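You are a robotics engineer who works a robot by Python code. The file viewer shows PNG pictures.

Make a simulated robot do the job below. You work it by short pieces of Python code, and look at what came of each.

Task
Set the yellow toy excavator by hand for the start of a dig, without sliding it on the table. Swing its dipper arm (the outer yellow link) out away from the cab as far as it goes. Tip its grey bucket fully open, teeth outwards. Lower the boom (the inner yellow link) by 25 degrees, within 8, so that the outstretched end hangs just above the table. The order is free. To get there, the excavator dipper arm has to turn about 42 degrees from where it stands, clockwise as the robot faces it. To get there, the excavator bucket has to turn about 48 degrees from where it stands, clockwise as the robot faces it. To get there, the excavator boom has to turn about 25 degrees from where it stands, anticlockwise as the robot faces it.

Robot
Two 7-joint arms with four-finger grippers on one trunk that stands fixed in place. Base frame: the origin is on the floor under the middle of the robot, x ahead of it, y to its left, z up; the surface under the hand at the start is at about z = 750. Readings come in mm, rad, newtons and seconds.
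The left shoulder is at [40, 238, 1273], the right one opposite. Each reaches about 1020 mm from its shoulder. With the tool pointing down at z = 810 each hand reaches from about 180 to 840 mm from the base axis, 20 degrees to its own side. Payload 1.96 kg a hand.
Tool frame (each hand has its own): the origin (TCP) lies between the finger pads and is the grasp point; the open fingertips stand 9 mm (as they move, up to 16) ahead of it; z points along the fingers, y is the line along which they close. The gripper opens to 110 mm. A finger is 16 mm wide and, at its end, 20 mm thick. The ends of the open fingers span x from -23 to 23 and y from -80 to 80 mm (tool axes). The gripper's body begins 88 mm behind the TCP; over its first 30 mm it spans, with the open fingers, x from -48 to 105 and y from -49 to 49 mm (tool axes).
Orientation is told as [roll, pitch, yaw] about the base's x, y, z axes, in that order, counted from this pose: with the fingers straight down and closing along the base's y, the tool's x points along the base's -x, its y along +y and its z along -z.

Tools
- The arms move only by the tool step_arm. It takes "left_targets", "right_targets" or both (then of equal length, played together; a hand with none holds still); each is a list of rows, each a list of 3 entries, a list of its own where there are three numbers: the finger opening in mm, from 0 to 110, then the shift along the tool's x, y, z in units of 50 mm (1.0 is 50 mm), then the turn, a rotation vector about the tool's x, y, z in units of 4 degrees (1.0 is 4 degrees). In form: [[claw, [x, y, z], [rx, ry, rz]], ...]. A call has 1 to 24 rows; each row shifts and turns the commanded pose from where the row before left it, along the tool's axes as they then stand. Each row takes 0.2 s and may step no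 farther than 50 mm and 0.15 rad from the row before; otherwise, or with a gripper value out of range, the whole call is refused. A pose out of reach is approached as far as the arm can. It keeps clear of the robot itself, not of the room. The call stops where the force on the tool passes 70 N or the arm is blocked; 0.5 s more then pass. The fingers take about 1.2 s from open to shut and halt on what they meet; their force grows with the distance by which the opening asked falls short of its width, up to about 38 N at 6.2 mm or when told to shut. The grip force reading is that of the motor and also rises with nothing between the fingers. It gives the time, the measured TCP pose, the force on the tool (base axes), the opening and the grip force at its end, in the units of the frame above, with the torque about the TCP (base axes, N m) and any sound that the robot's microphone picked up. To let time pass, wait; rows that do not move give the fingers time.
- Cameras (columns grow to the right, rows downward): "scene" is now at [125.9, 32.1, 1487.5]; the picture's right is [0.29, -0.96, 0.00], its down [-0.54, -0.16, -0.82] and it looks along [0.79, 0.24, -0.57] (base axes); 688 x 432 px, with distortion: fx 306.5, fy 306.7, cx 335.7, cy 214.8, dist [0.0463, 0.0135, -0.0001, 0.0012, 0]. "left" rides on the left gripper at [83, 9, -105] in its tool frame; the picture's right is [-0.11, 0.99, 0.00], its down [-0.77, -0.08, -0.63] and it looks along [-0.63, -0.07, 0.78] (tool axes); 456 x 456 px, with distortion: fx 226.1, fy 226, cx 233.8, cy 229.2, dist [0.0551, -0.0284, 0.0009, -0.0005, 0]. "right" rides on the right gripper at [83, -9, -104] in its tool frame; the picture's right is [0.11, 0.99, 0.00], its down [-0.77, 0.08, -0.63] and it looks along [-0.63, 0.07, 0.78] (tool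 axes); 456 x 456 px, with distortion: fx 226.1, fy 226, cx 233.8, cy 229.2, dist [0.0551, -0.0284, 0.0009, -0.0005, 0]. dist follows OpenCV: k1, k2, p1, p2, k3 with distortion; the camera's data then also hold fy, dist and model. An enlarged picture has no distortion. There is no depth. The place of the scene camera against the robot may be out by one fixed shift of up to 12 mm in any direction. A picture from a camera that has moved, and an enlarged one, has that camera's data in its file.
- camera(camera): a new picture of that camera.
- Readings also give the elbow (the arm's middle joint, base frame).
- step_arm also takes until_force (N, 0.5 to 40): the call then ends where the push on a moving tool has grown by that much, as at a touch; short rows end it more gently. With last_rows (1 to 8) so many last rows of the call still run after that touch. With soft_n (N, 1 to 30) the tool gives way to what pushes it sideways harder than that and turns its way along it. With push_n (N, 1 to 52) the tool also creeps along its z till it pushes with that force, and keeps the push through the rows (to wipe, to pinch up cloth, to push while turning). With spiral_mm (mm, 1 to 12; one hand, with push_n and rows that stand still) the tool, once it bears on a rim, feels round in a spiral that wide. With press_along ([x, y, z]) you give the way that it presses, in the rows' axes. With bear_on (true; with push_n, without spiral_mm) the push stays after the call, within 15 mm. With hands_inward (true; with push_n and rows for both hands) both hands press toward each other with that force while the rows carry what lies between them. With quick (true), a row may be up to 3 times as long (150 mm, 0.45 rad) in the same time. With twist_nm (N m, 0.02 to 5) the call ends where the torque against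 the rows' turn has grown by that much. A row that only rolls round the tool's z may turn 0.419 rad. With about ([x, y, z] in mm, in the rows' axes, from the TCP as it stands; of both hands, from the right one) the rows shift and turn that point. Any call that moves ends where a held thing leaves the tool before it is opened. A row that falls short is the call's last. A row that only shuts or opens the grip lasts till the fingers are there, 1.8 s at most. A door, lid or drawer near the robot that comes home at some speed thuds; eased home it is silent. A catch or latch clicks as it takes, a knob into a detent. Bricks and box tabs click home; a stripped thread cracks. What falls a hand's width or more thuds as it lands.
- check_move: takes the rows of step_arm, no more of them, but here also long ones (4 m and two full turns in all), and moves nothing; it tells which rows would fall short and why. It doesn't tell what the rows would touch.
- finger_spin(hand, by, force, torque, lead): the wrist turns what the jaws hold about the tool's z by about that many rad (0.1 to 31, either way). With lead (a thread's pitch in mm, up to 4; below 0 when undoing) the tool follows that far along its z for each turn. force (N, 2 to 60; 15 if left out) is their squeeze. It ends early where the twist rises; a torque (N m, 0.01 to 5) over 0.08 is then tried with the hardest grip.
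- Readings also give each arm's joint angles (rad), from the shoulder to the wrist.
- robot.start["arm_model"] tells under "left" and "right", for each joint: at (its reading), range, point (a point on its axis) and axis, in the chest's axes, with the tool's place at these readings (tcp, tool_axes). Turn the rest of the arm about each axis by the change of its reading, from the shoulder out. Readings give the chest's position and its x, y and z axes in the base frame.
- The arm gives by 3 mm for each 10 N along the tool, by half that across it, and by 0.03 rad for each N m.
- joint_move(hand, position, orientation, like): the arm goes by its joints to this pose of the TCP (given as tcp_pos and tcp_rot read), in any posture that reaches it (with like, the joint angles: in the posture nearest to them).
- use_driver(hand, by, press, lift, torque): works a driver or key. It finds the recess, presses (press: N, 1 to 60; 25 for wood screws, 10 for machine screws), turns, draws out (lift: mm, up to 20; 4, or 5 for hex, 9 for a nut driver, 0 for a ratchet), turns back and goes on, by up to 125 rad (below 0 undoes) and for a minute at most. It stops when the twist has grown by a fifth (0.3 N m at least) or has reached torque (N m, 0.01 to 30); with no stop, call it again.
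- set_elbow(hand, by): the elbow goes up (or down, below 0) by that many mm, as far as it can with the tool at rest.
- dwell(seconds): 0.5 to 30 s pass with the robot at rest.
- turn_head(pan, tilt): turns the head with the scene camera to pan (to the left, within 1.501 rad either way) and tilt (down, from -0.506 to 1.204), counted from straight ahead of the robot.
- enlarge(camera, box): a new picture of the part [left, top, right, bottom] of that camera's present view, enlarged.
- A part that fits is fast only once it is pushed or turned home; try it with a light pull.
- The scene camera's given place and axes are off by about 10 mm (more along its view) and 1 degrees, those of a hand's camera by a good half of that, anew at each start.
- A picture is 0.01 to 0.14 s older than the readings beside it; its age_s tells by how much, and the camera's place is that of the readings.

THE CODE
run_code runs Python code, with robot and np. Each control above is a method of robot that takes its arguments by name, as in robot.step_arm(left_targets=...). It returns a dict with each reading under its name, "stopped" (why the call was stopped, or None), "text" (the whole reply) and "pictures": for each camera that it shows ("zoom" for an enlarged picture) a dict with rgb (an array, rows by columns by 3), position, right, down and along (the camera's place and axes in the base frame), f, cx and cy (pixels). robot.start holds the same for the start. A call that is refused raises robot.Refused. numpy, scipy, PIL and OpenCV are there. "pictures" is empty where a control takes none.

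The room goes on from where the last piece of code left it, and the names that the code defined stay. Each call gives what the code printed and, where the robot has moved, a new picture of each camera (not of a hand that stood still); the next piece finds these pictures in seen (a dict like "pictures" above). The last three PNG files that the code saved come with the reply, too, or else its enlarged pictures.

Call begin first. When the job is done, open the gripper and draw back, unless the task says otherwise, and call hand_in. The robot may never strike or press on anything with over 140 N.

Request:
begin()

```text
The code runs in /workdir/runs/start0.
clock: 0.0
left_tcp_pos: [427.2, 311.1, 1149.8]
left_tcp_rot: [0.0, 0.0, 0.147]
left_ft_force: [-0.4, -0.5, -0.7]
left_moment: [-0.03, -0.02, 0.0]
left_grip_width: 109.9
left_gripper_force: 0.0
left_joint angles: [1.742, 1.082, -1.452, 2.253, -2.079, 2.142, -2.541]
left_elbow: [273.8, 615.2, 1317.0]
right_tcp_pos: [727.6, -209.1, 1083.7]
right_tcp_rot: [-0.001, 0.001, 0.145]
right_ft_force: [0.4, 0.3, -0.6]
right_moment: [-0.01, -0.02, 0.04]
right_grip_width: 109.9
right_gripper_force: 0.2
right_joint angles: [1.686, 0.473, -1.688, 1.199, 2.29, -1.878, 1.173]
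right_elbow: [447.5, -411.0, 1318.9]
chest position: [-0.4, 0.9, 1271.7]
chest axes: [[1.0, 0.0, 0.0], [0.0, 1.0, 0.0], [0.0, 0.0, 1.0]]
head pan, tilt: [0.295, 0.602]
at 0 s; pictures: scene, right, left
```

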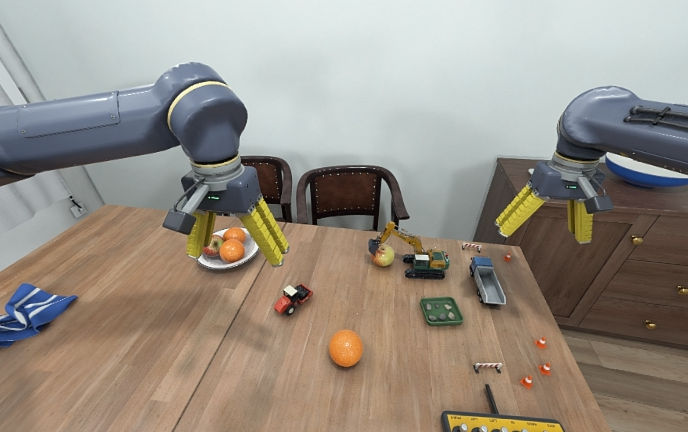

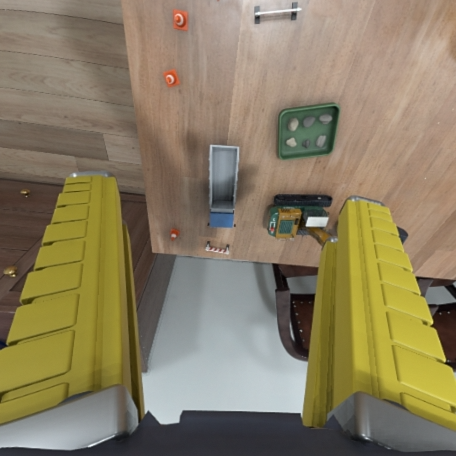

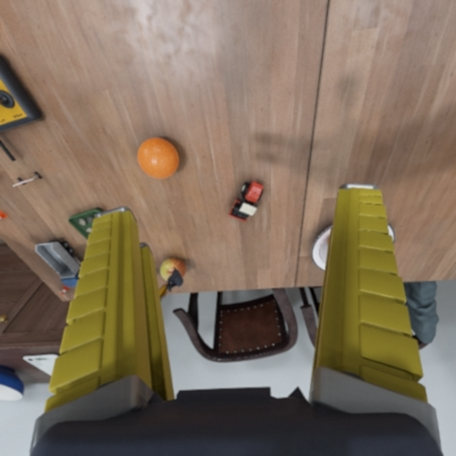

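```python
r=robot.enlarge(camera="scene", box=[355,205,465,295])
p=r['pictures']['zoom']
print({k:(v if k!='rgb' else v.shape) for k,v in p.items()})
print(robot.start.keys())
for c,p in robot.start['pictures'].items(): print(c,{k:(v if k!='rgb' else v.shape) for k,v in p.items()})
print(robot.start['arm_model'])
```

```text
{'position': array([ 125.9,   32.1, 1487.5]), 'right': array([ 0.2906, -0.9568,  0.    ]), 'down': array([-0.5423, -0.1647, -0.8239]), 'along': array([ 0.7883,  0.2394, -0.5668]), 'f': 1480.7, 'cx': -11.9, 'cy': 47.1, 'age_s': 0.026, 'rgb': (433, 688, 3)}
dict_keys(['stopped', 'text', 'clock', 'left_tcp_pos', 'left_tcp_rot', 'left_ft_force', 'left_moment', 'left_grip_width', 'left_gripper_force', 'left_joint angles', 'left_elbow', 'right_tcp_pos', 'right_tcp_rot', 'right_ft_force', 'right_moment', 'right_grip_width', 'right_gripper_force', 'right_joint angles', 'right_elbow', 'chest position', 'chest axes', 'head pan, tilt', 'pictures', 'arm_model'])
scene {'position': array([ 125.9,   32.1, 1487.5]), 'right': array([ 0.2906, -0.9568,  0.    ]), 'down': array([-0.5423, -0.1647, -0.8239]), 'along': array([ 0.7883,  0.2394, -0.5668]), 'f': 306.5, 'cx': 335.7, 'cy': 214.8, 'fy': 306.7, 'dist': array([ 0.0463,  0.0135, -0.0001,  0.0012,  0.    ]), 'model': 'radial', 'age_s': 0.026, 'rgb': (432, 688, 3)}
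right {'position': array([ 645.9, -229.7, 1190.6]), 'right': array([-2.501e-01,  9.682e-01, -2.000e-04]), 'down': array([0.7515, 0.1943, 0.6305]), 'along': array([ 0.6105,  0.1576, -0.7762]), 'f': 226.1, 'cx': 233.8, 'cy': 229.2, 'fy': 226.0, 'dist': array([ 0.0551, -0.0284,  0.0009, -0.0005,  0.    ]), 'model': 'radial', 'age_s': 0.039, 'rgb': (456, 456, 3)}
left {'position': array([ 343. ,  307.7, 1254.9]), 'right': array([-4.060e-02,  9.991e-01, -9.000e-04]), 'down': array([0.776 , 0.0321, 0.63  ]), 'along': array([ 0.6295,  0.0248, -0.7767]), 'f': 226.1, 'cx': 233.8, 'cy': 229.2, 'fy': 226.0, 'dist': array([ 0.0551, -0.0284,  0.0009, -0.0005,  0.    ]), 'model': 'radial', 'age_s': 0.028, 'rgb': (456, 456, 3)}
{'left': {'at': [1.74166, 1.08141, -1.45246, 2.25392, -2.07799, 2.14204, -2.54172], 'range': [[-1.15192, 2.96706], [-0.40143, 2.56563], [-2.56563, 2.56563], [0.03491, 2.51327], [-2.86234, 2.86234], [-2.86234, 2.86234], [-3.00197, 3.00197]], 'point': [[40.0, 161.1, 0.0], [40.0, 238.3, 0.0], [101.5, 355.5, 10.6], [272.9, 613.4, 44.1], [342.2, 525.3, 68.8], [426.7, 310.6, 105.1], [426.7, 310.6, 50.1]], 'axis': [[0.0, -1.0, 0.0], [-0.17, 0.0, 0.9854], [-0.4632, -0.8826, -0.0799], [0.2715, -0.0555, -0.9608], [-0.3619, 0.9192, -0.1554], [0.3799, 0.7782, 0.5001], [0.0, 0.0001, 1.0]], 'slides': [False, False, False, False, False, False, False], 'tcp': [426.7, 310.6, -122.8], 'tool_axes': [[-0.9894, -0.1453, 0.0], [-0.1453, 0.9894, -0.0001], [0.0, -0.0001, -1.0]]}, 'right': {'at': [1.68669, 0.47246, -1.68861, 1.19887, 2.29022, -1.87867, 1.17304], 'range': [[-1.15192, 2.96706], [-0.40143, 2.56563], [-2.56563, 2.56563], [0.03491, 2.51327], [-2.86234, 2.86234], [-2.86234, 2.86234], [-3.00197, 3.00197]], 'point': [[40.0, -161.1, 0.0], [40.0, -238.3, 0.0], [157.4, -298.7, 13.7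], [446.7, -410.4, 43.4], [551.1, -362.7, 44.9], [726.8, -209.0, 39.6], [726.8, -209.0, -15.4]], 'axis': [[0.0, -1.0, 0.0], [0.1156, 0.0, -0.9933], [0.8845, -0.4551, 0.1029], [-0.0616, 0.1046, 0.9926], [0.7523, 0.6584, -0.0227], [0.8387, -0.2159, -0.5], [0.0003, 0.0002, -1.0]], 'slides': [False, False, False, False, False, False, False], 'tcp': [726.9, -208.9, -188.3], 'tool_axes': [[-0.9894, -0.1451, -0.0003], [-0.1451, 0.9894, 0.0001], [0.0003, 0.0002, -1.0]]}}
at 0 s; pictures: 002_zoom.png
```

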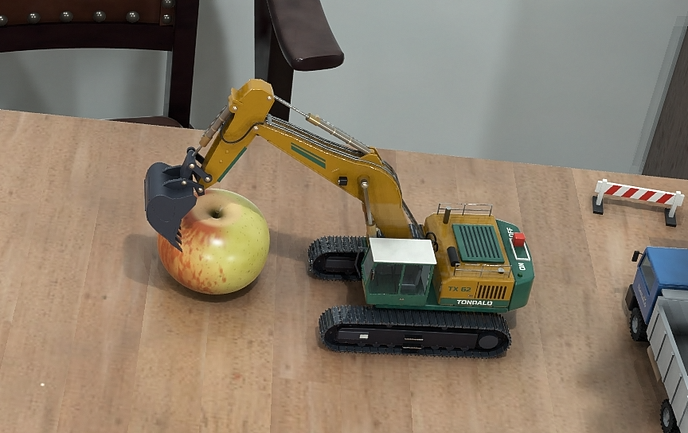

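```python
import numpy as np, cv2, pickle, os
from PIL import Image, ImageDraw
from scipy.spatial.transform import Rotation as Rot
np.set_printoptions(precision=3,suppress=True)
R0=np.diag([-1.,1,-1])
def rpy2R(rpy): return Rot.from_euler('xyz',rpy).as_matrix()@R0
def R2rpy(R): return Rot.from_matrix(R@R0.T).as_euler('xyz')
def ray(p,u,v):
    if 'dist' in p and p.get('dist') is not None:
        K=np.array([[p['f'],0,p['cx']],[0,p.get('fy',p['f']),p['cy']],[0,0,1]])
        x,y=cv2.undistortPoints(np.array([[[u,v]]],float),K,np.array(p['dist']))[0,0]
    else:
        x=(u-p['cx'])/p['f'];y=(v-p['cy'])/p['f']
    d=p['right']*x+p['down']*y+p['along']
    return np.array(p['position'],float),d/np.linalg.norm(d)
def proj(p,P):
    P=np.atleast_2d(P)-p['position']
    c=np.stack([P@p['right'],P@p['down'],P@p['along']],1)
    K=np.array([[p['f'],0,p['cx']],[0,p.get('fy',p['f']),p['cy']],[0,0,1]])
    return cv2.projectPoints(c,np.zeros(3),np.zeros(3),K,np.array(p.get('dist',np.zeros(5))))[0][:,0]
def onz(p,u,v,z):
    o,d=ray(p,u,v); return o+d*(z-o[2])/d[2]
def tri(obs):
    A=np.zeros((3,3));b=np.zeros(3);rs=[]
    for p,u,v in obs:
        o,d=ray(p,u,v);M=np.eye(3)-np.outer(d,d);A+=M;b+=M@o;rs.append((o,M))
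    X=np.linalg.solve(A,b)
    return X,np.array([np.linalg.norm(M@(X-o)) for o,M in rs])
Z={}
Z['s0']=r['pictures']['zoom']
for n,(u,v) in dict(trackNL=(325,348),trackNR=(505,356),apple=(214,262)).items(): print(n,onz(Z['s0'],u,v,750 if n!='apple' else 780))
r=robot.enlarge(camera="scene", box=[360,215,420,270]);Z['s1']=r['pictures']['zoom']
r=robot.enlarge(camera="right", box=[255,180,355,280]);Z['r0']=r['pictures']['zoom']
r=robot.enlarge(camera="left", box=[135,240,215,320]);Z['l0']=r['pictures']['zoom']
```

```text
trackNL [873.432  20.28  750.   ]
trackNR [901.272 -96.664 750.   ]
apple [903.032 103.764 780.   ]
at 0 s; pictures: 003_zoom.png, 004_zoom.png, 005_zoom.png
```

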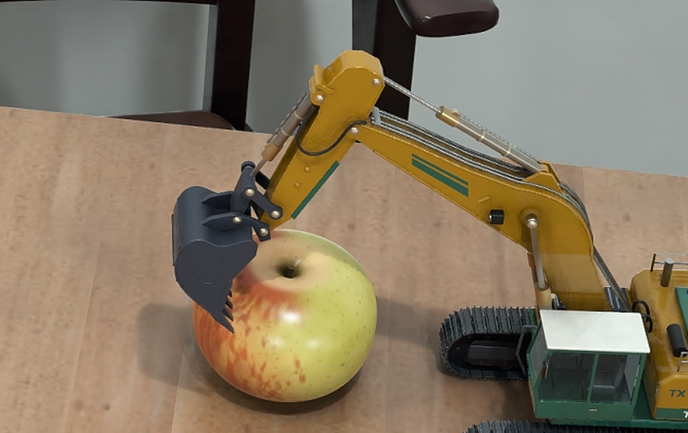

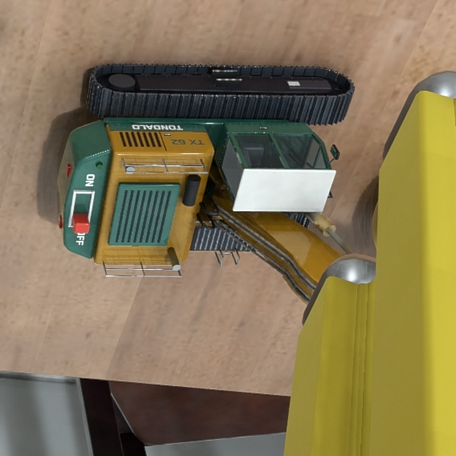

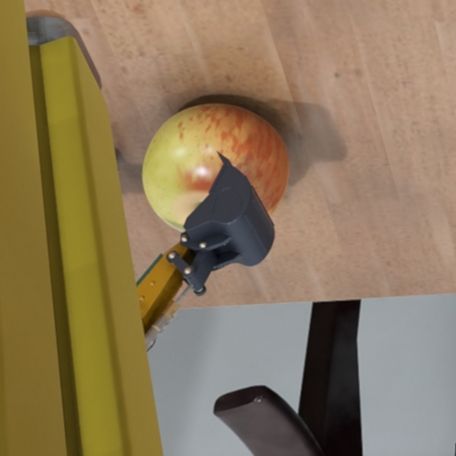

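```python
print('tooth',tri([(Z['s1'],233,331),(Z['l0'],220,153)]))
print('pin',tri([(Z['s1'],263,231),(Z['l0'],185,238)]))
print('pin2',tri([(Z['s1'],237,220),(Z['l0'],203,245)]))
print('pin3',tri([(Z['s1'],276,214),(Z['l0'],172,257)]))
print('apple',tri([(Z['s1'],285,316),(Z['l0'],216,173)]))
print('cabNL',tri([(Z['s0'],373,260),(Z['r0'],335,170)]))
print('cabNR',tri([(Z['s0'],436,263),(Z['r0'],241,169)]))
print('cabFR',tri([(Z['s0'],431,239),(Z['r0'],243,211)]))
print('cabFL',tri([(Z['s0'],370,238),(Z['r0'],329,211)]))
print('switch',tri([(Z['s0'],519,237),(Z['r0'],81,224)]))
for k in Z: print(k,Z[k]['f'])
```

```text
tooth (array([932.291, 130.679, 748.387]), array([7.2, 7.2]))
pin (array([938.435, 122.367, 804.359]), array([6.383, 6.383]))
pin2 (array([936.52 , 133.741, 809.782]), array([6.015, 6.015]))
pin3 (array([939.521, 117.657, 815.363]), array([5.446, 5.446]))
apple (array([989.84 , 113.958, 713.372]), array([6.22, 6.22]))
cabNL (array([841.991,  -0.071, 858.031]), array([4.298, 4.298]))
cabNR (array([850.22 , -37.354, 858.711]), array([4., 4.]))
cabFR (array([864.141, -32.03 , 865.947]), array([3.259, 3.259]))
cabFL (array([857.92 ,   4.14 , 862.422]), array([3.443, 3.443]))
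switch (array([896.735, -87.033, 853.24 ]), array([3.892, 3.892]))
s0 1480.7
s1 2422.7
r0 1033.7
l0 1299.8
at 0 s; pictures: none, as the robot has not moved
```

```python
S=dict(robot.start)
def upd(r):
    global S
    for k,v in r.items():
        if k!='pictures': S[k]=v
    return r
def pose(h): return np.array(S[h+'_tcp_pos'],float),rpy2R(S[h+'_tcp_rot'])
GR={'left':110,'right':110}
def mkrows(p0,Ra,wps,g,step=30,rstep=0.1,nmin=1):
    rows=[];p=p0.copy();R=Ra.copy()
    for (p1,R1) in wps:
        p1=np.array(p1,float)
        rv=Rot.from_matrix(R.T@R1).as_rotvec()
        n=int(max(nmin,np.ceil(np.linalg.norm(p1-p)/step),np.ceil(np.linalg.norm(rv)/rstep)))
        dp=(p1-p)/n
        for i in range(n):
            rows.append([g,list(R.T@dp/50),list(rv/n/np.radians(4))])
            R=R@Rot.from_rotvec(rv/n).as_matrix()
        p=p1
    return rows
def rep(h):
    print(h,'pos',np.array(S[h+'_tcp_pos']),'rpy',np.degrees(S[h+'_tcp_rot']),'F',S[h+'_ft_force'],'M',S[h+'_moment'],'w',S[h+'_grip_width'],'gf',S[h+'_gripper_force'],'stop',S.get('stopped'))
def go(h,p1,R1=None,g=None,step=30,rstep=0.1,check=True,**kw):
    p0,Ra=pose(h)
    if R1 is None: R1=Ra
    if g is not None: GR[h]=g
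    rows=mkrows(p0,Ra,[(p1,R1)],GR[h],step,rstep)
    for i in range(0,len(rows),24):
        r=upd(robot.step_arm(**{h+'_targets':rows[i:i+24]},**kw))
        if r['stopped']: break
    rep(h)
    return r
def chk(h,p1,R1):
    p0,Ra=pose(h)
    rows=mkrows(p0,Ra,[(p1,R1)],GR[h],50,0.149)
    r=robot.check_move(**{h+'_targets':rows})
    return r['text']
def RD(r,p,y): return rpy2R(np.radians([r,p,y]))
print(chk('right',[730,-110,980],RD(0,-15,25)))
print(chk('left',[700,240,980],RD(0,-15,-25)))
```

```text
every row is in reach
every row is in reach
at 0 s; pictures: scene
```

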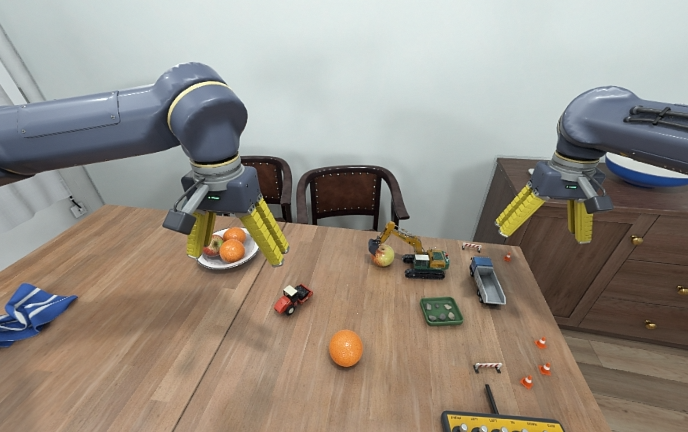

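```python
r=go('right',[730,-110,980],RD(0,-15,25))
r=go('left',[700,240,980],RD(0,-15,-25))
```

```text
right pos [ 729.5 -107.8  980.6] rpy [ -0.057 -15.011  25.096] F [0.4, 0.1, -0.2] M [0.02, -0.02, -0.01] w 109.9 gf 0.3 stop None
left pos [698.3 242.2 981.3] rpy [  0.057 -14.84  -25.21 ] F [0.4, -0.3, -0.9] M [-0.02, -0.02, 0.01] w 109.9 gf 0.1 stop None
at 4 s; pictures: scene, right, left
```

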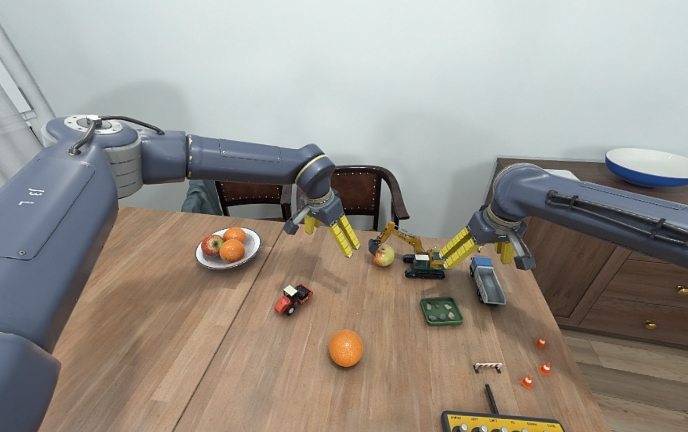

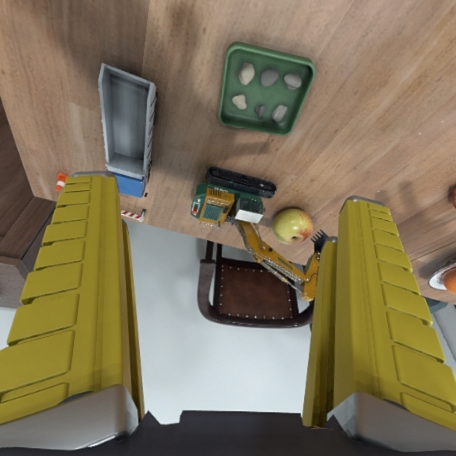

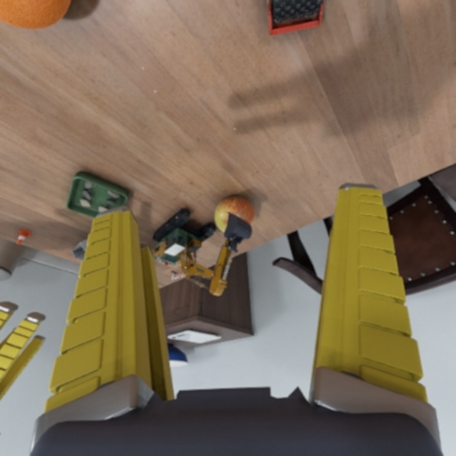

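```python
def flip(p,scale=2):
    q=dict(p);H,W=p['rgb'].shape[:2]
    im=p['rgb'][::-1,::-1]
    q['right']=-p['right'];q['down']=-p['down'];q['cx']=W-1-p['cx'];q['cy']=H-1-p['cy']
    q['rgb']=im
    return up(q,scale)
def up(p,scale):
    q=dict(p)
    q['rgb']=cv2.resize(np.ascontiguousarray(p['rgb']),None,fx=scale,fy=scale,interpolation=cv2.INTER_CUBIC)
    q['f']=p['f']*scale;q['cx']=(p['cx']+.5)*scale-.5;q['cy']=(p['cy']+.5)*scale-.5
    if 'fy' in p:q['fy']=p['fy']*scale
    return q
def zoom(name,cam,box,scale=2):
    p=robot.enlarge(camera=cam,box=[int(b) for b in box])['pictures']['zoom']
    q=flip(p,scale) if cam!='scene' else up(p,scale)
    Z[name]=q
    Image.fromarray(q['rgb']).save(name+'.png')
    return q
zoom('r1','right',[185,155,345,315])
zoom('l1','left',[145,185,265,305])
```

```text
at 4 s; pictures: r1.png, l1.png
```

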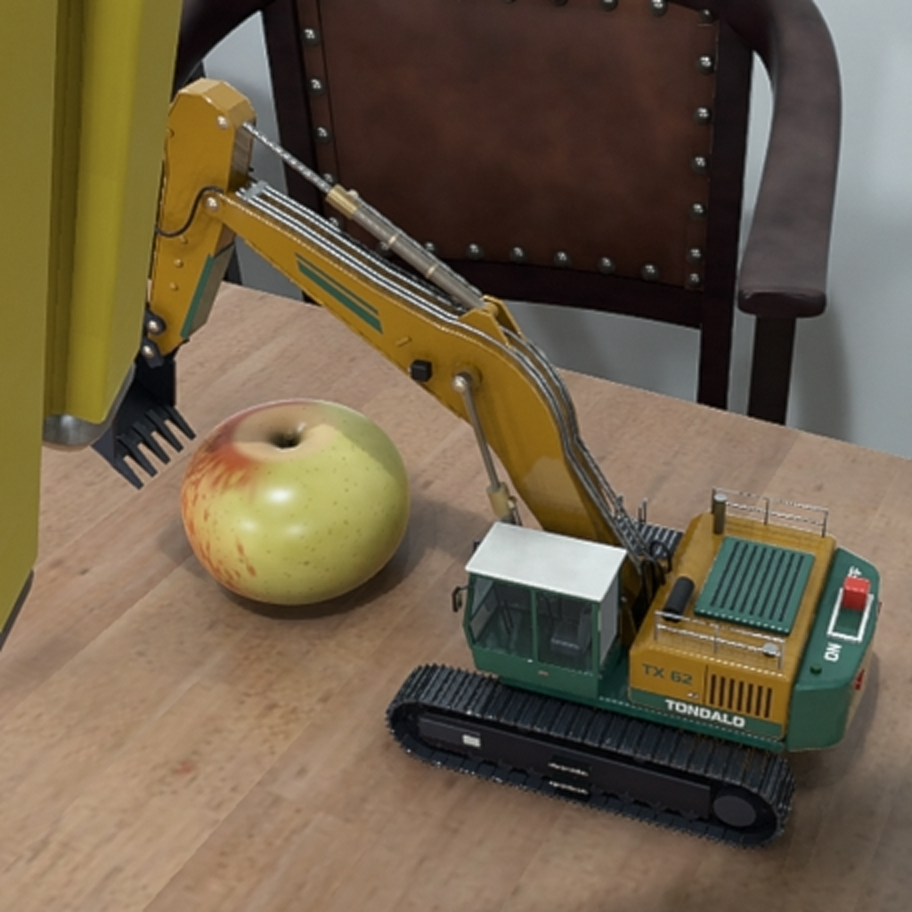

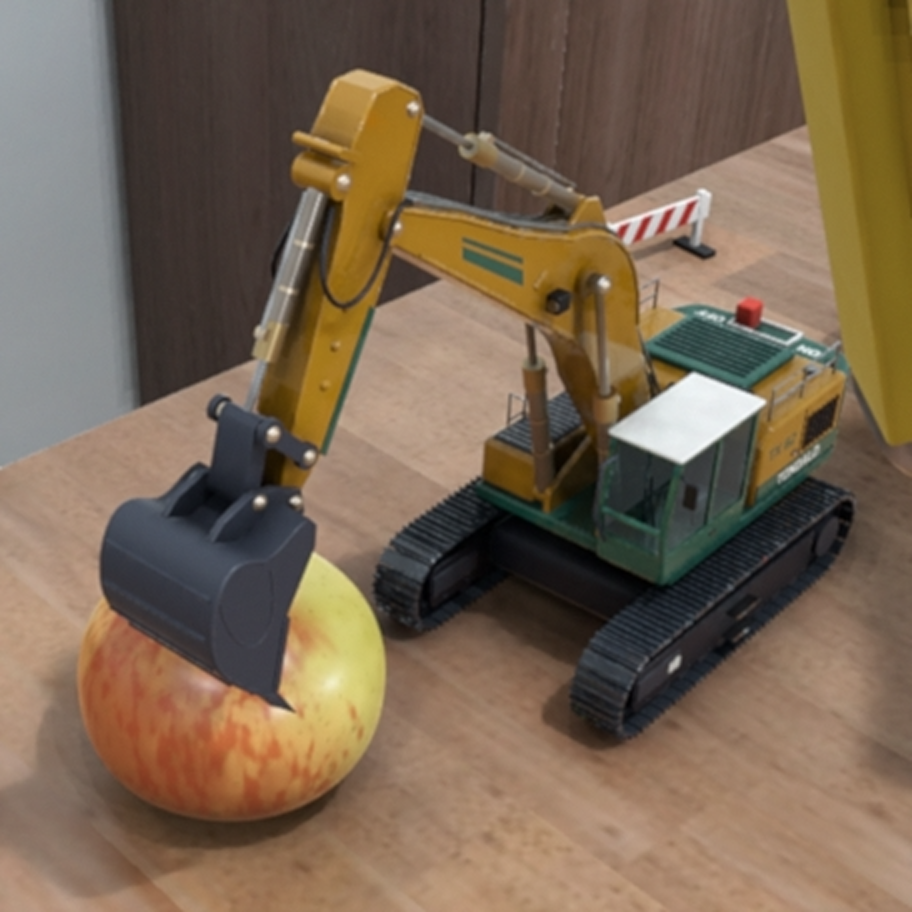

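```python
pts=dict(dtop=((222,122),(412,108),(376,82)),dpiv=((211,203),(397,227),(354,131)),bcyl=((459,384),(604,284),(532,222)),
bpiv=((148,350),(297,502),(263,231)),link=((152,326),(310,456),(276,214)),tooth=((139,488),(294,709),(233,331)),
cNL=((466,568),(681,464),(549,349)),cNR=((599,601),(766,402),(649,353)),cFR=((626,549),(695,373),(641,313)),cFL=((498,522),(608,432),(540,310)),sw=((856,586),(750,303),None),apple=((295,502),(232,680),(285,316)),
white=((472,741),(674,664),None),sprocket=((735,808),(827,537),None))
P0={}
for n,(a,b,c) in pts.items():
    X,e=tri([(Z['r1'],*a),(Z['l1'],*b)]);P0[n]=X
    print(n,X,e, '' if c is None else (proj(Z['s1'],X)-c))
```

```text
dtop [867.893 100.697 934.274] [0.598 0.598] [[-62.522  27.641]]
dpiv [864.27  105.972 911.694] [0.827 0.827] [[-61.286  28.824]]
bcyl [878.487  34.294 871.841] [1.859 1.859] [[-59.068  29.876]]
bpiv [856.146 135.156 860.385] [1.167 1.167] [[-58.731  29.944]]
link [856.7   131.443 869.783] [1.436 1.436] [[-60.511  29.592]]
tooth [847.052 141.703 812.617] [1.884 1.884] [[-57.141  31.29 ]]
cNL [859.241  19.829 826.158] [2.327 2.327] [[-59.289  29.614]]
cNR [868.781 -18.841 825.87 ] [2.972 2.972] [[-56.741  29.907]]
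cFR [890.663 -13.967 826.475] [2.2 2.2] [[-57.133  29.703]]
cFL [881.111  24.633 826.144] [2.048 2.048] [[-56.781  29.765]]
sw [926.852 -72.285 814.278] [2.848 2.848] 
apple [898.125 128.378 779.885] [1.28 1.28] [[-58.4    30.117]]
white [853.551  16.46  763.849] [3.155 3.155] 
sprocket [874.906 -63.341 762.107] [3.168 3.168]
at 4 s; pictures: none, as the robot has not moved
```

```python
print(S['left_joint angles'],S['right_joint angles'])
zoom('g1','scene',[270,170,400,270],1.5)
zoom('g2','scene',[430,190,560,290],1.5)
for n,(a,b) in dict(orange=(345,348),tractor=(293,299),tray=(441,311),truck=(490,285),plate=(228,248)).items(): print(n,onz(robot.start['pictures']['scene'],a,b,780))
```

```text
[1.681, 0.675, -1.946, 1.555, -1.93, 1.213, -3.018] [1.468, 0.436, -1.588, 1.395, 1.792, -1.506, 0.988]
orange [558.623 139.56  780.   ]
tractor [661.536 324.387 780.   ]
tray [744.218 -85.368 780.   ]
truck [ 887.534 -223.144  780.   ]
plate [804.063 632.38  780.   ]
at 4 s; pictures: g1.png, g2.png
```

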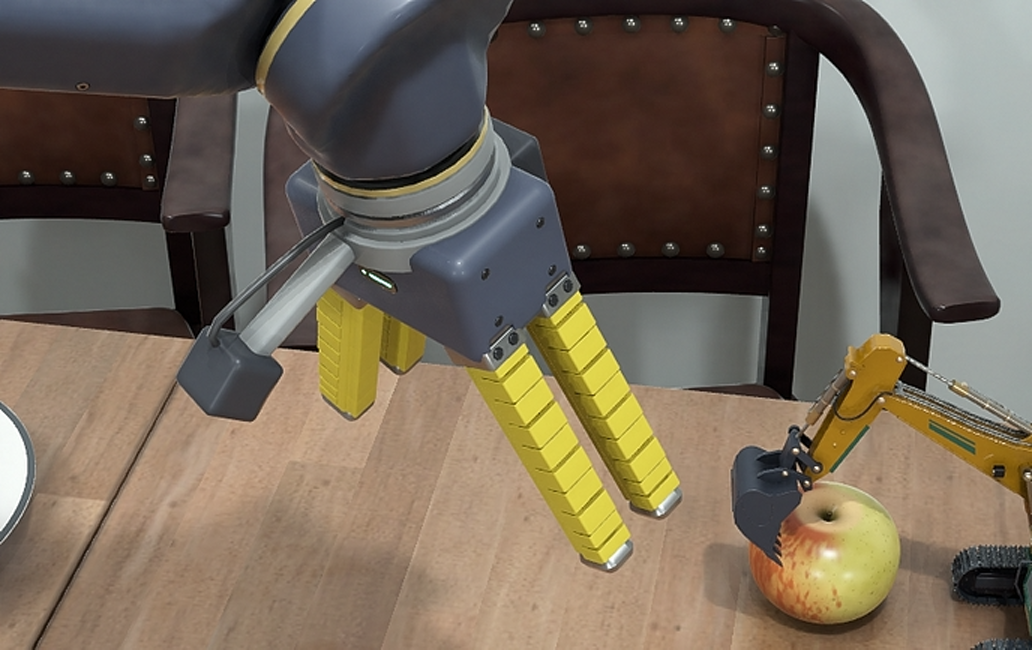

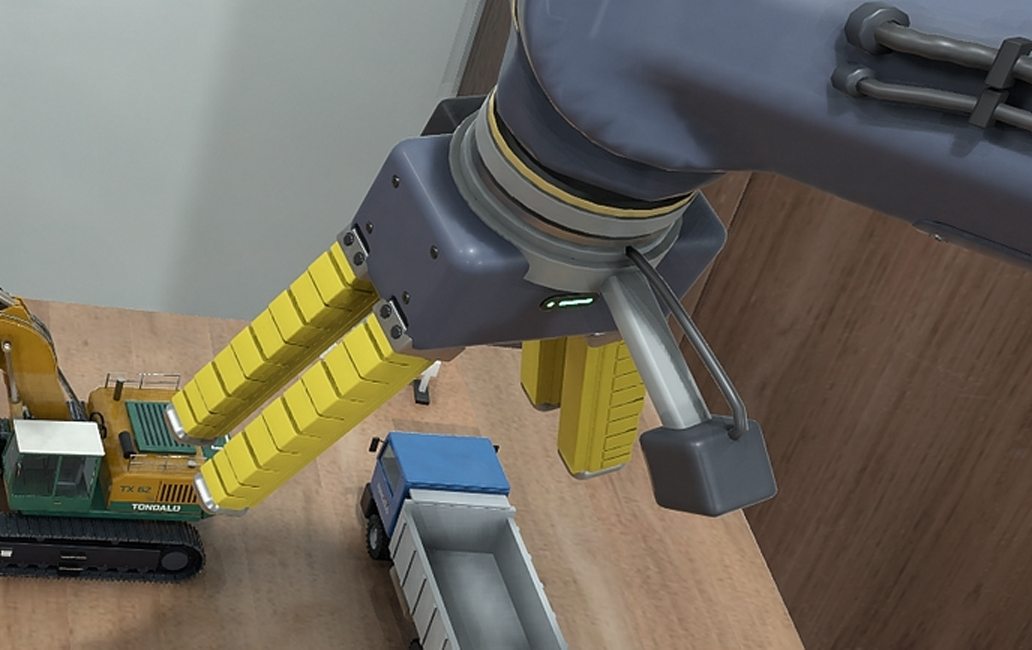

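```python
def Rzx(z,xh):
    z=np.array(z,float);z/=np.linalg.norm(z);x=np.array(xh,float);x=x-z*(x@z);x/=np.linalg.norm(x)
    return np.stack([x,np.cross(z,x),z],1)
def dirv(yaw,down):
    a,b=np.radians([yaw,down]);return np.array([np.cos(a)*np.cos(b),np.sin(a)*np.cos(b),-np.sin(b)])
def rz(deg): return Rot.from_euler('z',deg,degrees=True).as_matrix()
V=[]
def snap(h,name,P=(880,50,840),half=130,show=False,scale=2):
    full=robot.camera(camera=h)['pictures'][h]
    uv=proj(full,np.array(P,float))[0]
    hs=int(np.clip(half*226/np.linalg.norm(np.array(P)-full['position']),38,200))
    cu=int(np.clip(uv[0],hs,456-hs));cv_=int(np.clip(uv[1],hs,456-hs))
    p=robot.enlarge(camera=h,box=[cu-hs,cv_-hs,cu+hs,cv_+hs])['pictures']['zoom']
    tp,tR=pose(h)
    pu=flip(p,scale) if p['down'][2]>0 else up(p,scale)
    pu['hand']=h;pu['tp']=tp;pu['tR']=tR
    Z[name]=pu
    V.append(dict(name=name,hand=h,tp=tp,tR=tR,full=full,zoom=p))
    if show: Image.fromarray(pu['rgb']).save(name+'.png')
    return pu
snap('left','L0');snap('right','R0')
p,R=pose('left')
go('left',[690,260,1000],R@rz(-90))
print(S['left_joint angles'])
p,R=pose('left')
go('left',[690,260,1000],R@rz(-90))
print(S['left_joint angles'])
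print(chk('left',[740,200,950],Rzx(dirv(-15,25),[0,0,1])))
```

```text
left pos [691.2 257.6 998.3] rpy [-14.84   -0.229  64.973] F [0.5, 0.1, 0.3] M [-0.02, 0.03, -0.03] w 109.9 gf 0.0 stop None
[1.602, 0.742, -1.763, 1.592, -2.056, 1.372, -1.517]
left pos [ 689.6  258.7 1000.8] rpy [  0.     14.954 154.928] F [-0.5, -0.1, -0.1] M [-0.02, -0.01, 0.0] w 109.9 gf 0.1 stop None
[1.463, 0.756, -1.539, 1.595, -2.206, 1.534, -0.03]
left hand would fall short: row 5, 6 (row 5: joint 5 at its end (1 is at the shoulder); short by 10.0 mm and 0.105 rad; another posture of the arm reaches the last pose)
at 11 s; pictures: scene, left, 017_zoom.png, 019_zoom.png
```

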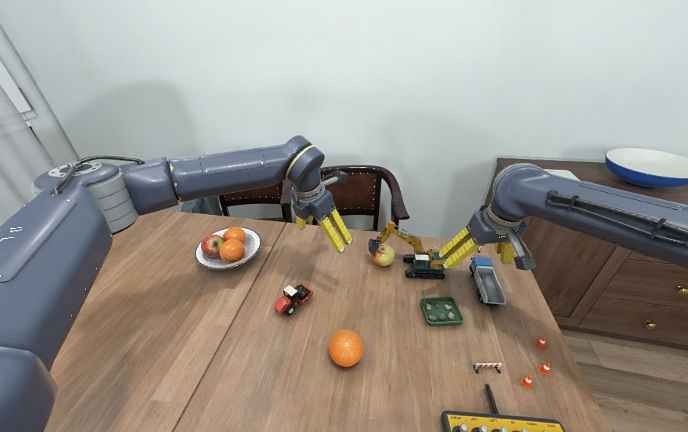

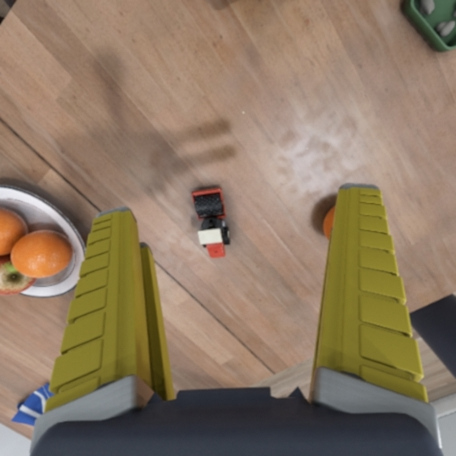

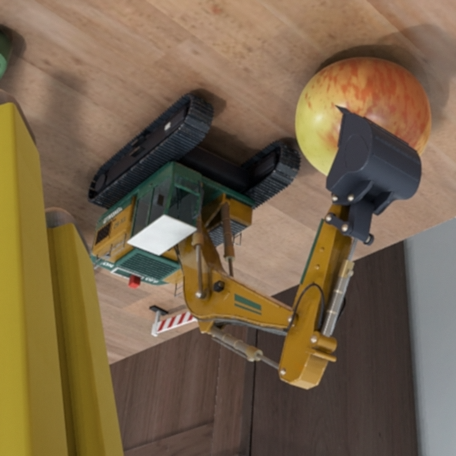

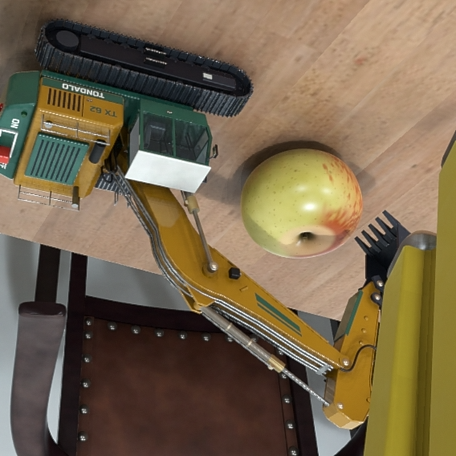

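```python
from scipy.optimize import least_squares
AM=robot.start['arm_model'];CH=np.array(robot.start['chest position'])
print(np.array(AM['left']['tool_axes']))
def fk(h,q,allp=False):
    m=AM[h];R=np.eye(3);t=np.zeros(3);pts=[]
    for i in range(7):
        a=np.array(m['axis'][i]);a=a/np.linalg.norm(a);p=np.array(m['point'][i])
        pts.append(R@p+t+CH)
        Ri=Rot.from_rotvec(a*(q[i]-m['at'][i])).as_matrix()
        t=R@(p-Ri@p)+t;R=R@Ri
    P=R@np.array(m['tcp'])+t+CH;RR=R@np.array(m['tool_axes']).T
    return (P,RR,np.array(pts)) if allp else (P,RR)
for h in ['left','right']:
    P,RR=fk(h,S[h+'_joint angles']);p,R=pose(h);print(P-p,np.degrees(Rot.from_matrix(RR@R.T).as_rotvec()))
def ik(h,P,R,q0,w=0.5):
    rg=np.array(AM[h]['range']);q0=np.clip(q0,rg[:,0]+.03,rg[:,1]-.03)
    def f(q):
        p,r=fk(h,q);return np.r_[p-P,300*Rot.from_matrix(r@R.T).as_rotvec(),w*(q-q0)]
    s=least_squares(f,q0,bounds=(rg[:,0]+.02,rg[:,1]-.02))
    return s.x,np.linalg.norm(s.fun[:6])
ua=np.radians(14.2);nn=np.array([np.cos(ua),np.sin(ua),0]);uu=np.array([-np.sin(ua),np.cos(ua),0]);ez=np.array([0,0,1.])
def W(n,s,z): return n*nn+s*uu+z*ez
def NS(P): P=np.array(P);return np.array([P@nn,P@uu,P[2]])
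for k in P0: print(k,NS(P0[k]))
Rt=Rzx(nn,ez)
for q5 in [-2,-1,0,1,2]:
  for q6 in [-1,1]:
    q,e=ik('left',W(875,-65,835),Rt,np.array([1.2,0.4,-1.6,0.8,q5,q6,0]))
    print(q,round(e,2),fk('left',q,True)[2][3])
```

```text
[[-0.989 -0.145  0.   ]
 [-0.145  0.989 -0.   ]
 [ 0.    -0.    -1.   ]]
[ 0.141  1.679 -1.665] [-0.028 -0.11   0.021]
[-0.77   0.013 -0.884] [ 0.047 -0.074 -0.01 ]
dtop [ 866.077 -115.28   934.274]
dpiv [ 863.859 -109.277  911.694]
bcyl [ 860.058 -182.253  871.841]
bpiv [863.142 -78.993 860.385]
link [862.767 -82.728 869.783]
tooth [855.931 -70.415 812.617]
cNL [ 837.852 -191.555  826.158]
cNR [ 837.614 -231.384  825.87 ]
cFR [ 860.023 -232.026  826.475]
cFL [ 860.231 -192.263  826.144]
sw [ 880.801 -297.44   814.278]
apple [902.175 -95.862 779.885]
white [ 831.509 -193.425  763.849]
sprocket [ 832.635 -276.027  762.107]
[ 0.779  0.082 -1.028  0.729 -0.866 -1.007 -0.867] 0.0 [363.289 247.089 968.303]
[ 0.651 -0.063 -0.426  0.729 -1.484 -0.717 -1.012] 0.0 [330.471 197.521 939.218]
[ 0.915  0.126 -1.478  0.729 -0.465 -1.187 -0.681] 0.0 [ 392.625  262.248 1003.876]
[ 0.785  0.085 -1.049  0.729 -0.846 -1.016 -0.859] 0.0 [364.665 248.29  969.811]
[ 1.043  0.112 -1.885  0.729 -0.12  -1.307 -0.491] 0.0 [ 417.332  257.482 1039.597]
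[ 0.947  0.128 -1.578  0.729 -0.379 -1.221 -0.636] 0.0 [ 399.004  262.714 1012.541]
[ 1.155  0.049 -2.285  0.729  0.209 -1.373 -0.297] 0.0 [ 436.149  236.093 1072.635]
[ 0.791  0.088 -1.068  0.729  1.764  1.024  1.741] 0.0 [365.892 249.317 971.17 ]
[ 1.211 -0.014 -2.546  0.729  0.417 -1.384 -0.175] 0.0 [ 443.831  214.307 1090.411]
[ 0.877  0.121 -1.358  0.729  1.95   1.143  1.785] 0.0 [384.826 260.285 993.74 ]
at 11 s; pictures: none, as the robot has not moved
```

```python
Pv=np.array([700,190,1000.]);Rv=Rzx(dirv(-5,15),ez)
qc=np.array(S['left_joint angles'])
q,e=ik('left',Pv,Rv,np.array([1.2,0.6,-1.7,1.6,-0.3,-1.2,-0.3]));print(q,e)
for t in np.linspace(0,1,11):
    P,R,pts=fk('left',qc+(q-qc)*t,True);print(round(t,1),P,R[:,2],pts[3],pts[5])
```

```text
[ 1.394  0.725 -1.946  1.99   0.207 -1.42  -0.847] 0.0013839528083153297
0.0 [689.741 260.379 999.135] [ 0.236 -0.11  -0.966] [ 382.34   518.69  1235.614] [ 636.05   285.398 1219.203]
0.1 [679.861 194.335 994.466] [ 0.242 -0.348 -0.906] [ 382.79   517.62  1231.824] [ 624.799  273.613 1200.916]
0.2 [ 667.459  133.56  1003.335] [ 0.241 -0.567 -0.788] [ 383.164  516.588 1228.032] [ 612.458  262.723 1182.862]
0.3 [ 658.407   84.631 1023.186] [ 0.26  -0.738 -0.623] [ 383.462  515.594 1224.241] [ 599.067  252.751 1165.147]
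0.4 [ 657.355   52.184 1048.01 ] [ 0.319 -0.84  -0.438] [ 383.686  514.638 1220.455] [ 584.672  243.711 1147.875]
0.5 [ 665.878   38.443 1069.99 ] [ 0.424 -0.865 -0.268] [ 383.837  513.719 1216.675] [ 569.327  235.612 1131.149]
0.6 [ 681.71    43.281 1081.829] [ 0.564 -0.813 -0.146] [ 383.914  512.839 1212.907] [ 553.093  228.46  1115.068]
0.7 [ 699.34    64.639 1079.018] [ 0.717 -0.692 -0.091] [ 383.921  511.997 1209.152] [ 536.038  222.253 1099.724]
0.8 [ 711.803   99.102 1061.263] [ 0.849 -0.517 -0.105] [ 383.857  511.193 1205.414] [ 518.234  216.983 1085.208]
0.9 [ 713.039  142.433 1032.584] [ 0.936 -0.308 -0.171] [ 383.726  510.428 1201.696] [ 499.762  212.639 1071.604]
1.0 [700.    190.    999.999] [ 0.962 -0.084 -0.259] [ 383.527  509.7   1198.   ] [ 480.706  209.202 1058.99 ]
at 11 s; pictures: none, as the robot has not moved
```

```python
go('right',[700,-280,1000],RD(0,-20,35))
snap('right','R1')
r=upd(robot.joint_move(hand='left',position=list(Pv),orientation=list(R2rpy(Rv)),like=list(q)))
rep('left');print(S['left_joint angles'])
snap('left','L1',show=True)
```

```text
right pos [ 701.5 -281.9 1000.4] rpy [  0.115 -20.225  35.008] F [0.3, -0.3, 0.4] M [0.0, 0.01, 0.0] w 109.9 gf 0.0 stop None
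left pos [700.2 189.6 999.7] rpy [  0.573  75.172 175.325] F [-0.4, -0.7, -0.4] M [-0.02, 0.01, 0.0] w 109.5 gf 0.0 stop None
[1.346, 0.74, -1.885, 1.988, 0.188, -1.403, -0.894]
at 18 s; pictures: scene, right, left, L1.png
```

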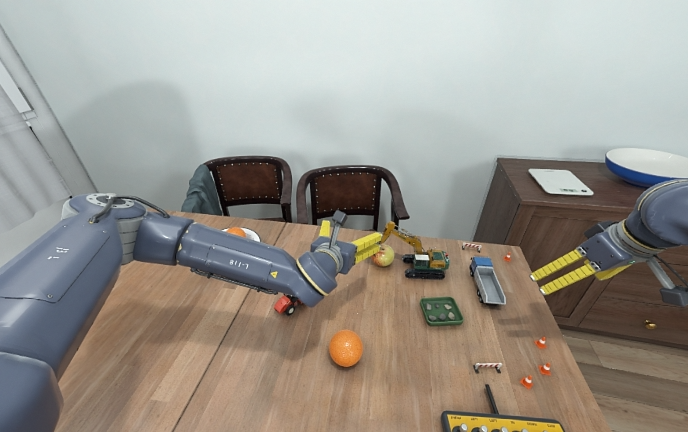

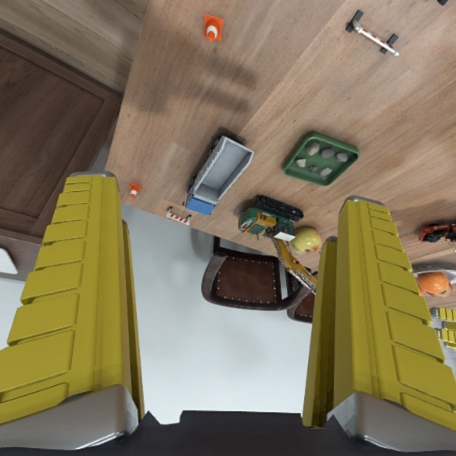

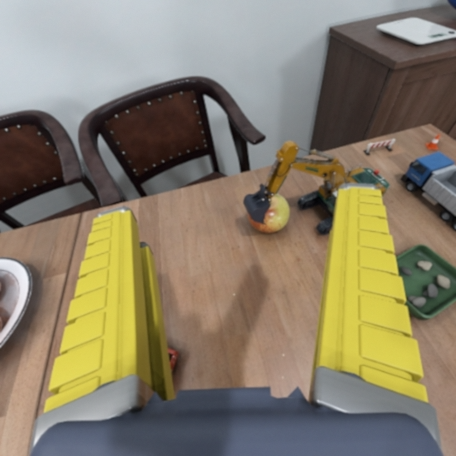

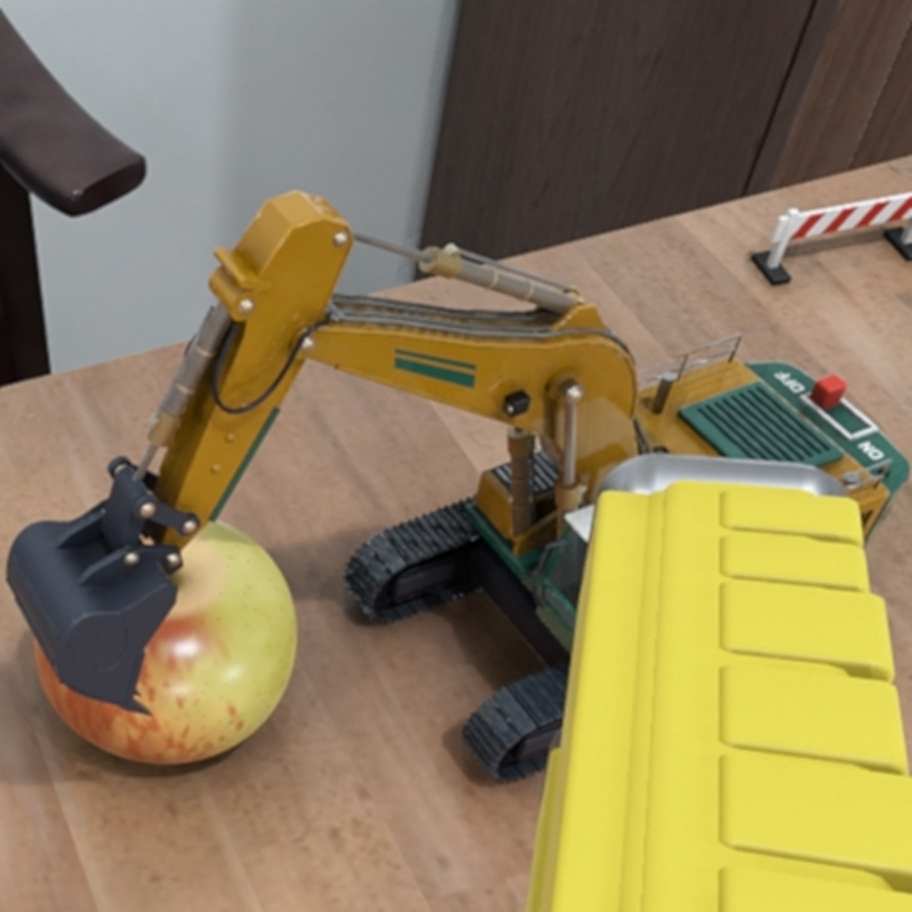

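```python
go('left',[740,80,960],Rzx(dirv(10,12),ez));snap('left','L2',show=True)
go('left',[750,60,1010],Rzx(dirv(5,25),ez)@rz(35));snap('left','L3')
go('left',[770,200,960],Rzx(dirv(-20,15),ez)@rz(-30));snap('left','L4')
go('left',[800,280,930],Rzx(dirv(-35,15),ez));snap('left','L5',show=True)
print(S['left_joint angles'])
print('orange',onz(robot.start['pictures']['left'],158,158,788), 'tractor',onz(robot.start['pictures']['left'],247,200,780))
```

```text
left pos [739.8  81.  957.7] rpy [  -0.917   77.922 -170.57 ] F [-0.4, -0.1, -0.4] M [-0.04, -0.01, -0.04] w 110.4 gf 0.2 stop None
left pos [ 749.2   58.5 1012. ] rpy [-50.707  47.842 126.051] F [-0.6, -1.1, 0.5] M [0.0, 0.08, 0.01] w 110.4 gf 0.2 stop None
left pos [770.5 202.8 959.7] rpy [  62.223   56.608 -133.614] F [0.2, -0.1, 0.0] M [0.0, -0.01, 0.02] w 110.4 gf 0.4 stop None
left pos [800.2 278.  930.8] rpy [ -1.776  74.714 143.01 ] F [0.2, -0.1, -0.5] M [0.0, -0.03, 0.02] w 109.7 gf 0.0 stop None
[0.878, 0.778, -1.127, 1.309, -0.976, 0.185, -1.173]
orange [535.306 155.709 788.   ] tractor [634.624 351.392 780.   ]
at 26 s; pictures: scene, left, L2.png, L5.png
```

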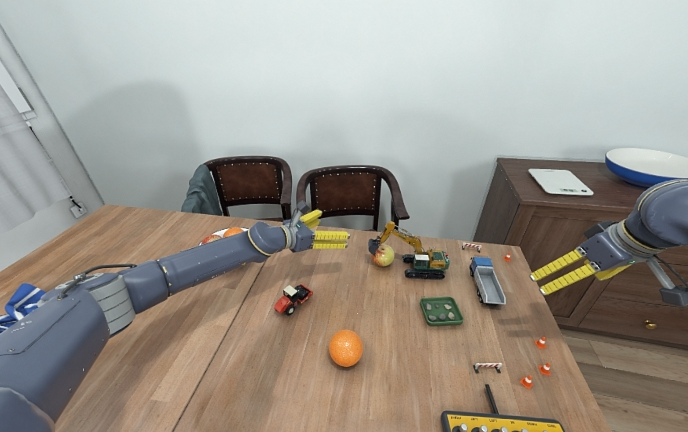

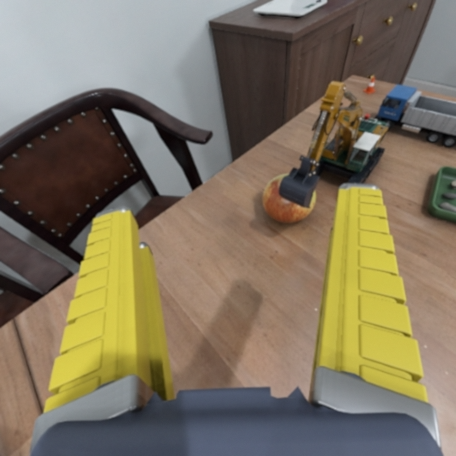

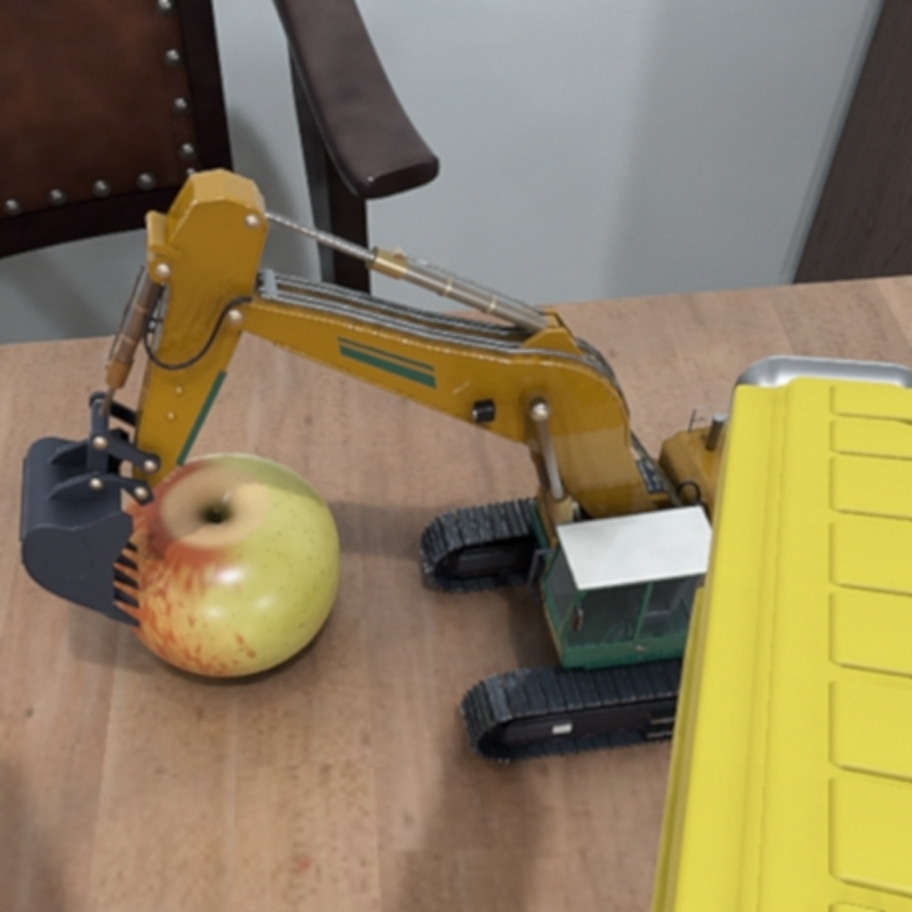

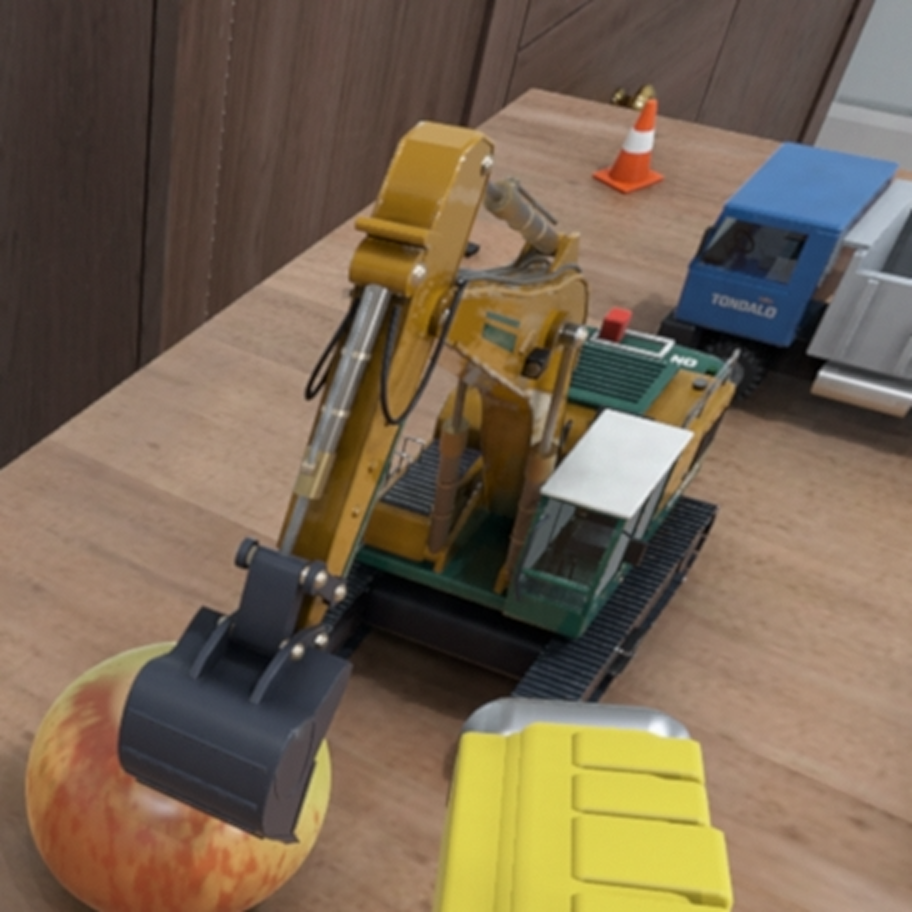

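```python
for n in ['L3','L4','R1']: Image.fromarray(Z[n]['rgb']).save(n+'.png')
```

```text
at 26 s; pictures: L3.png, L4.png, R1.png
```

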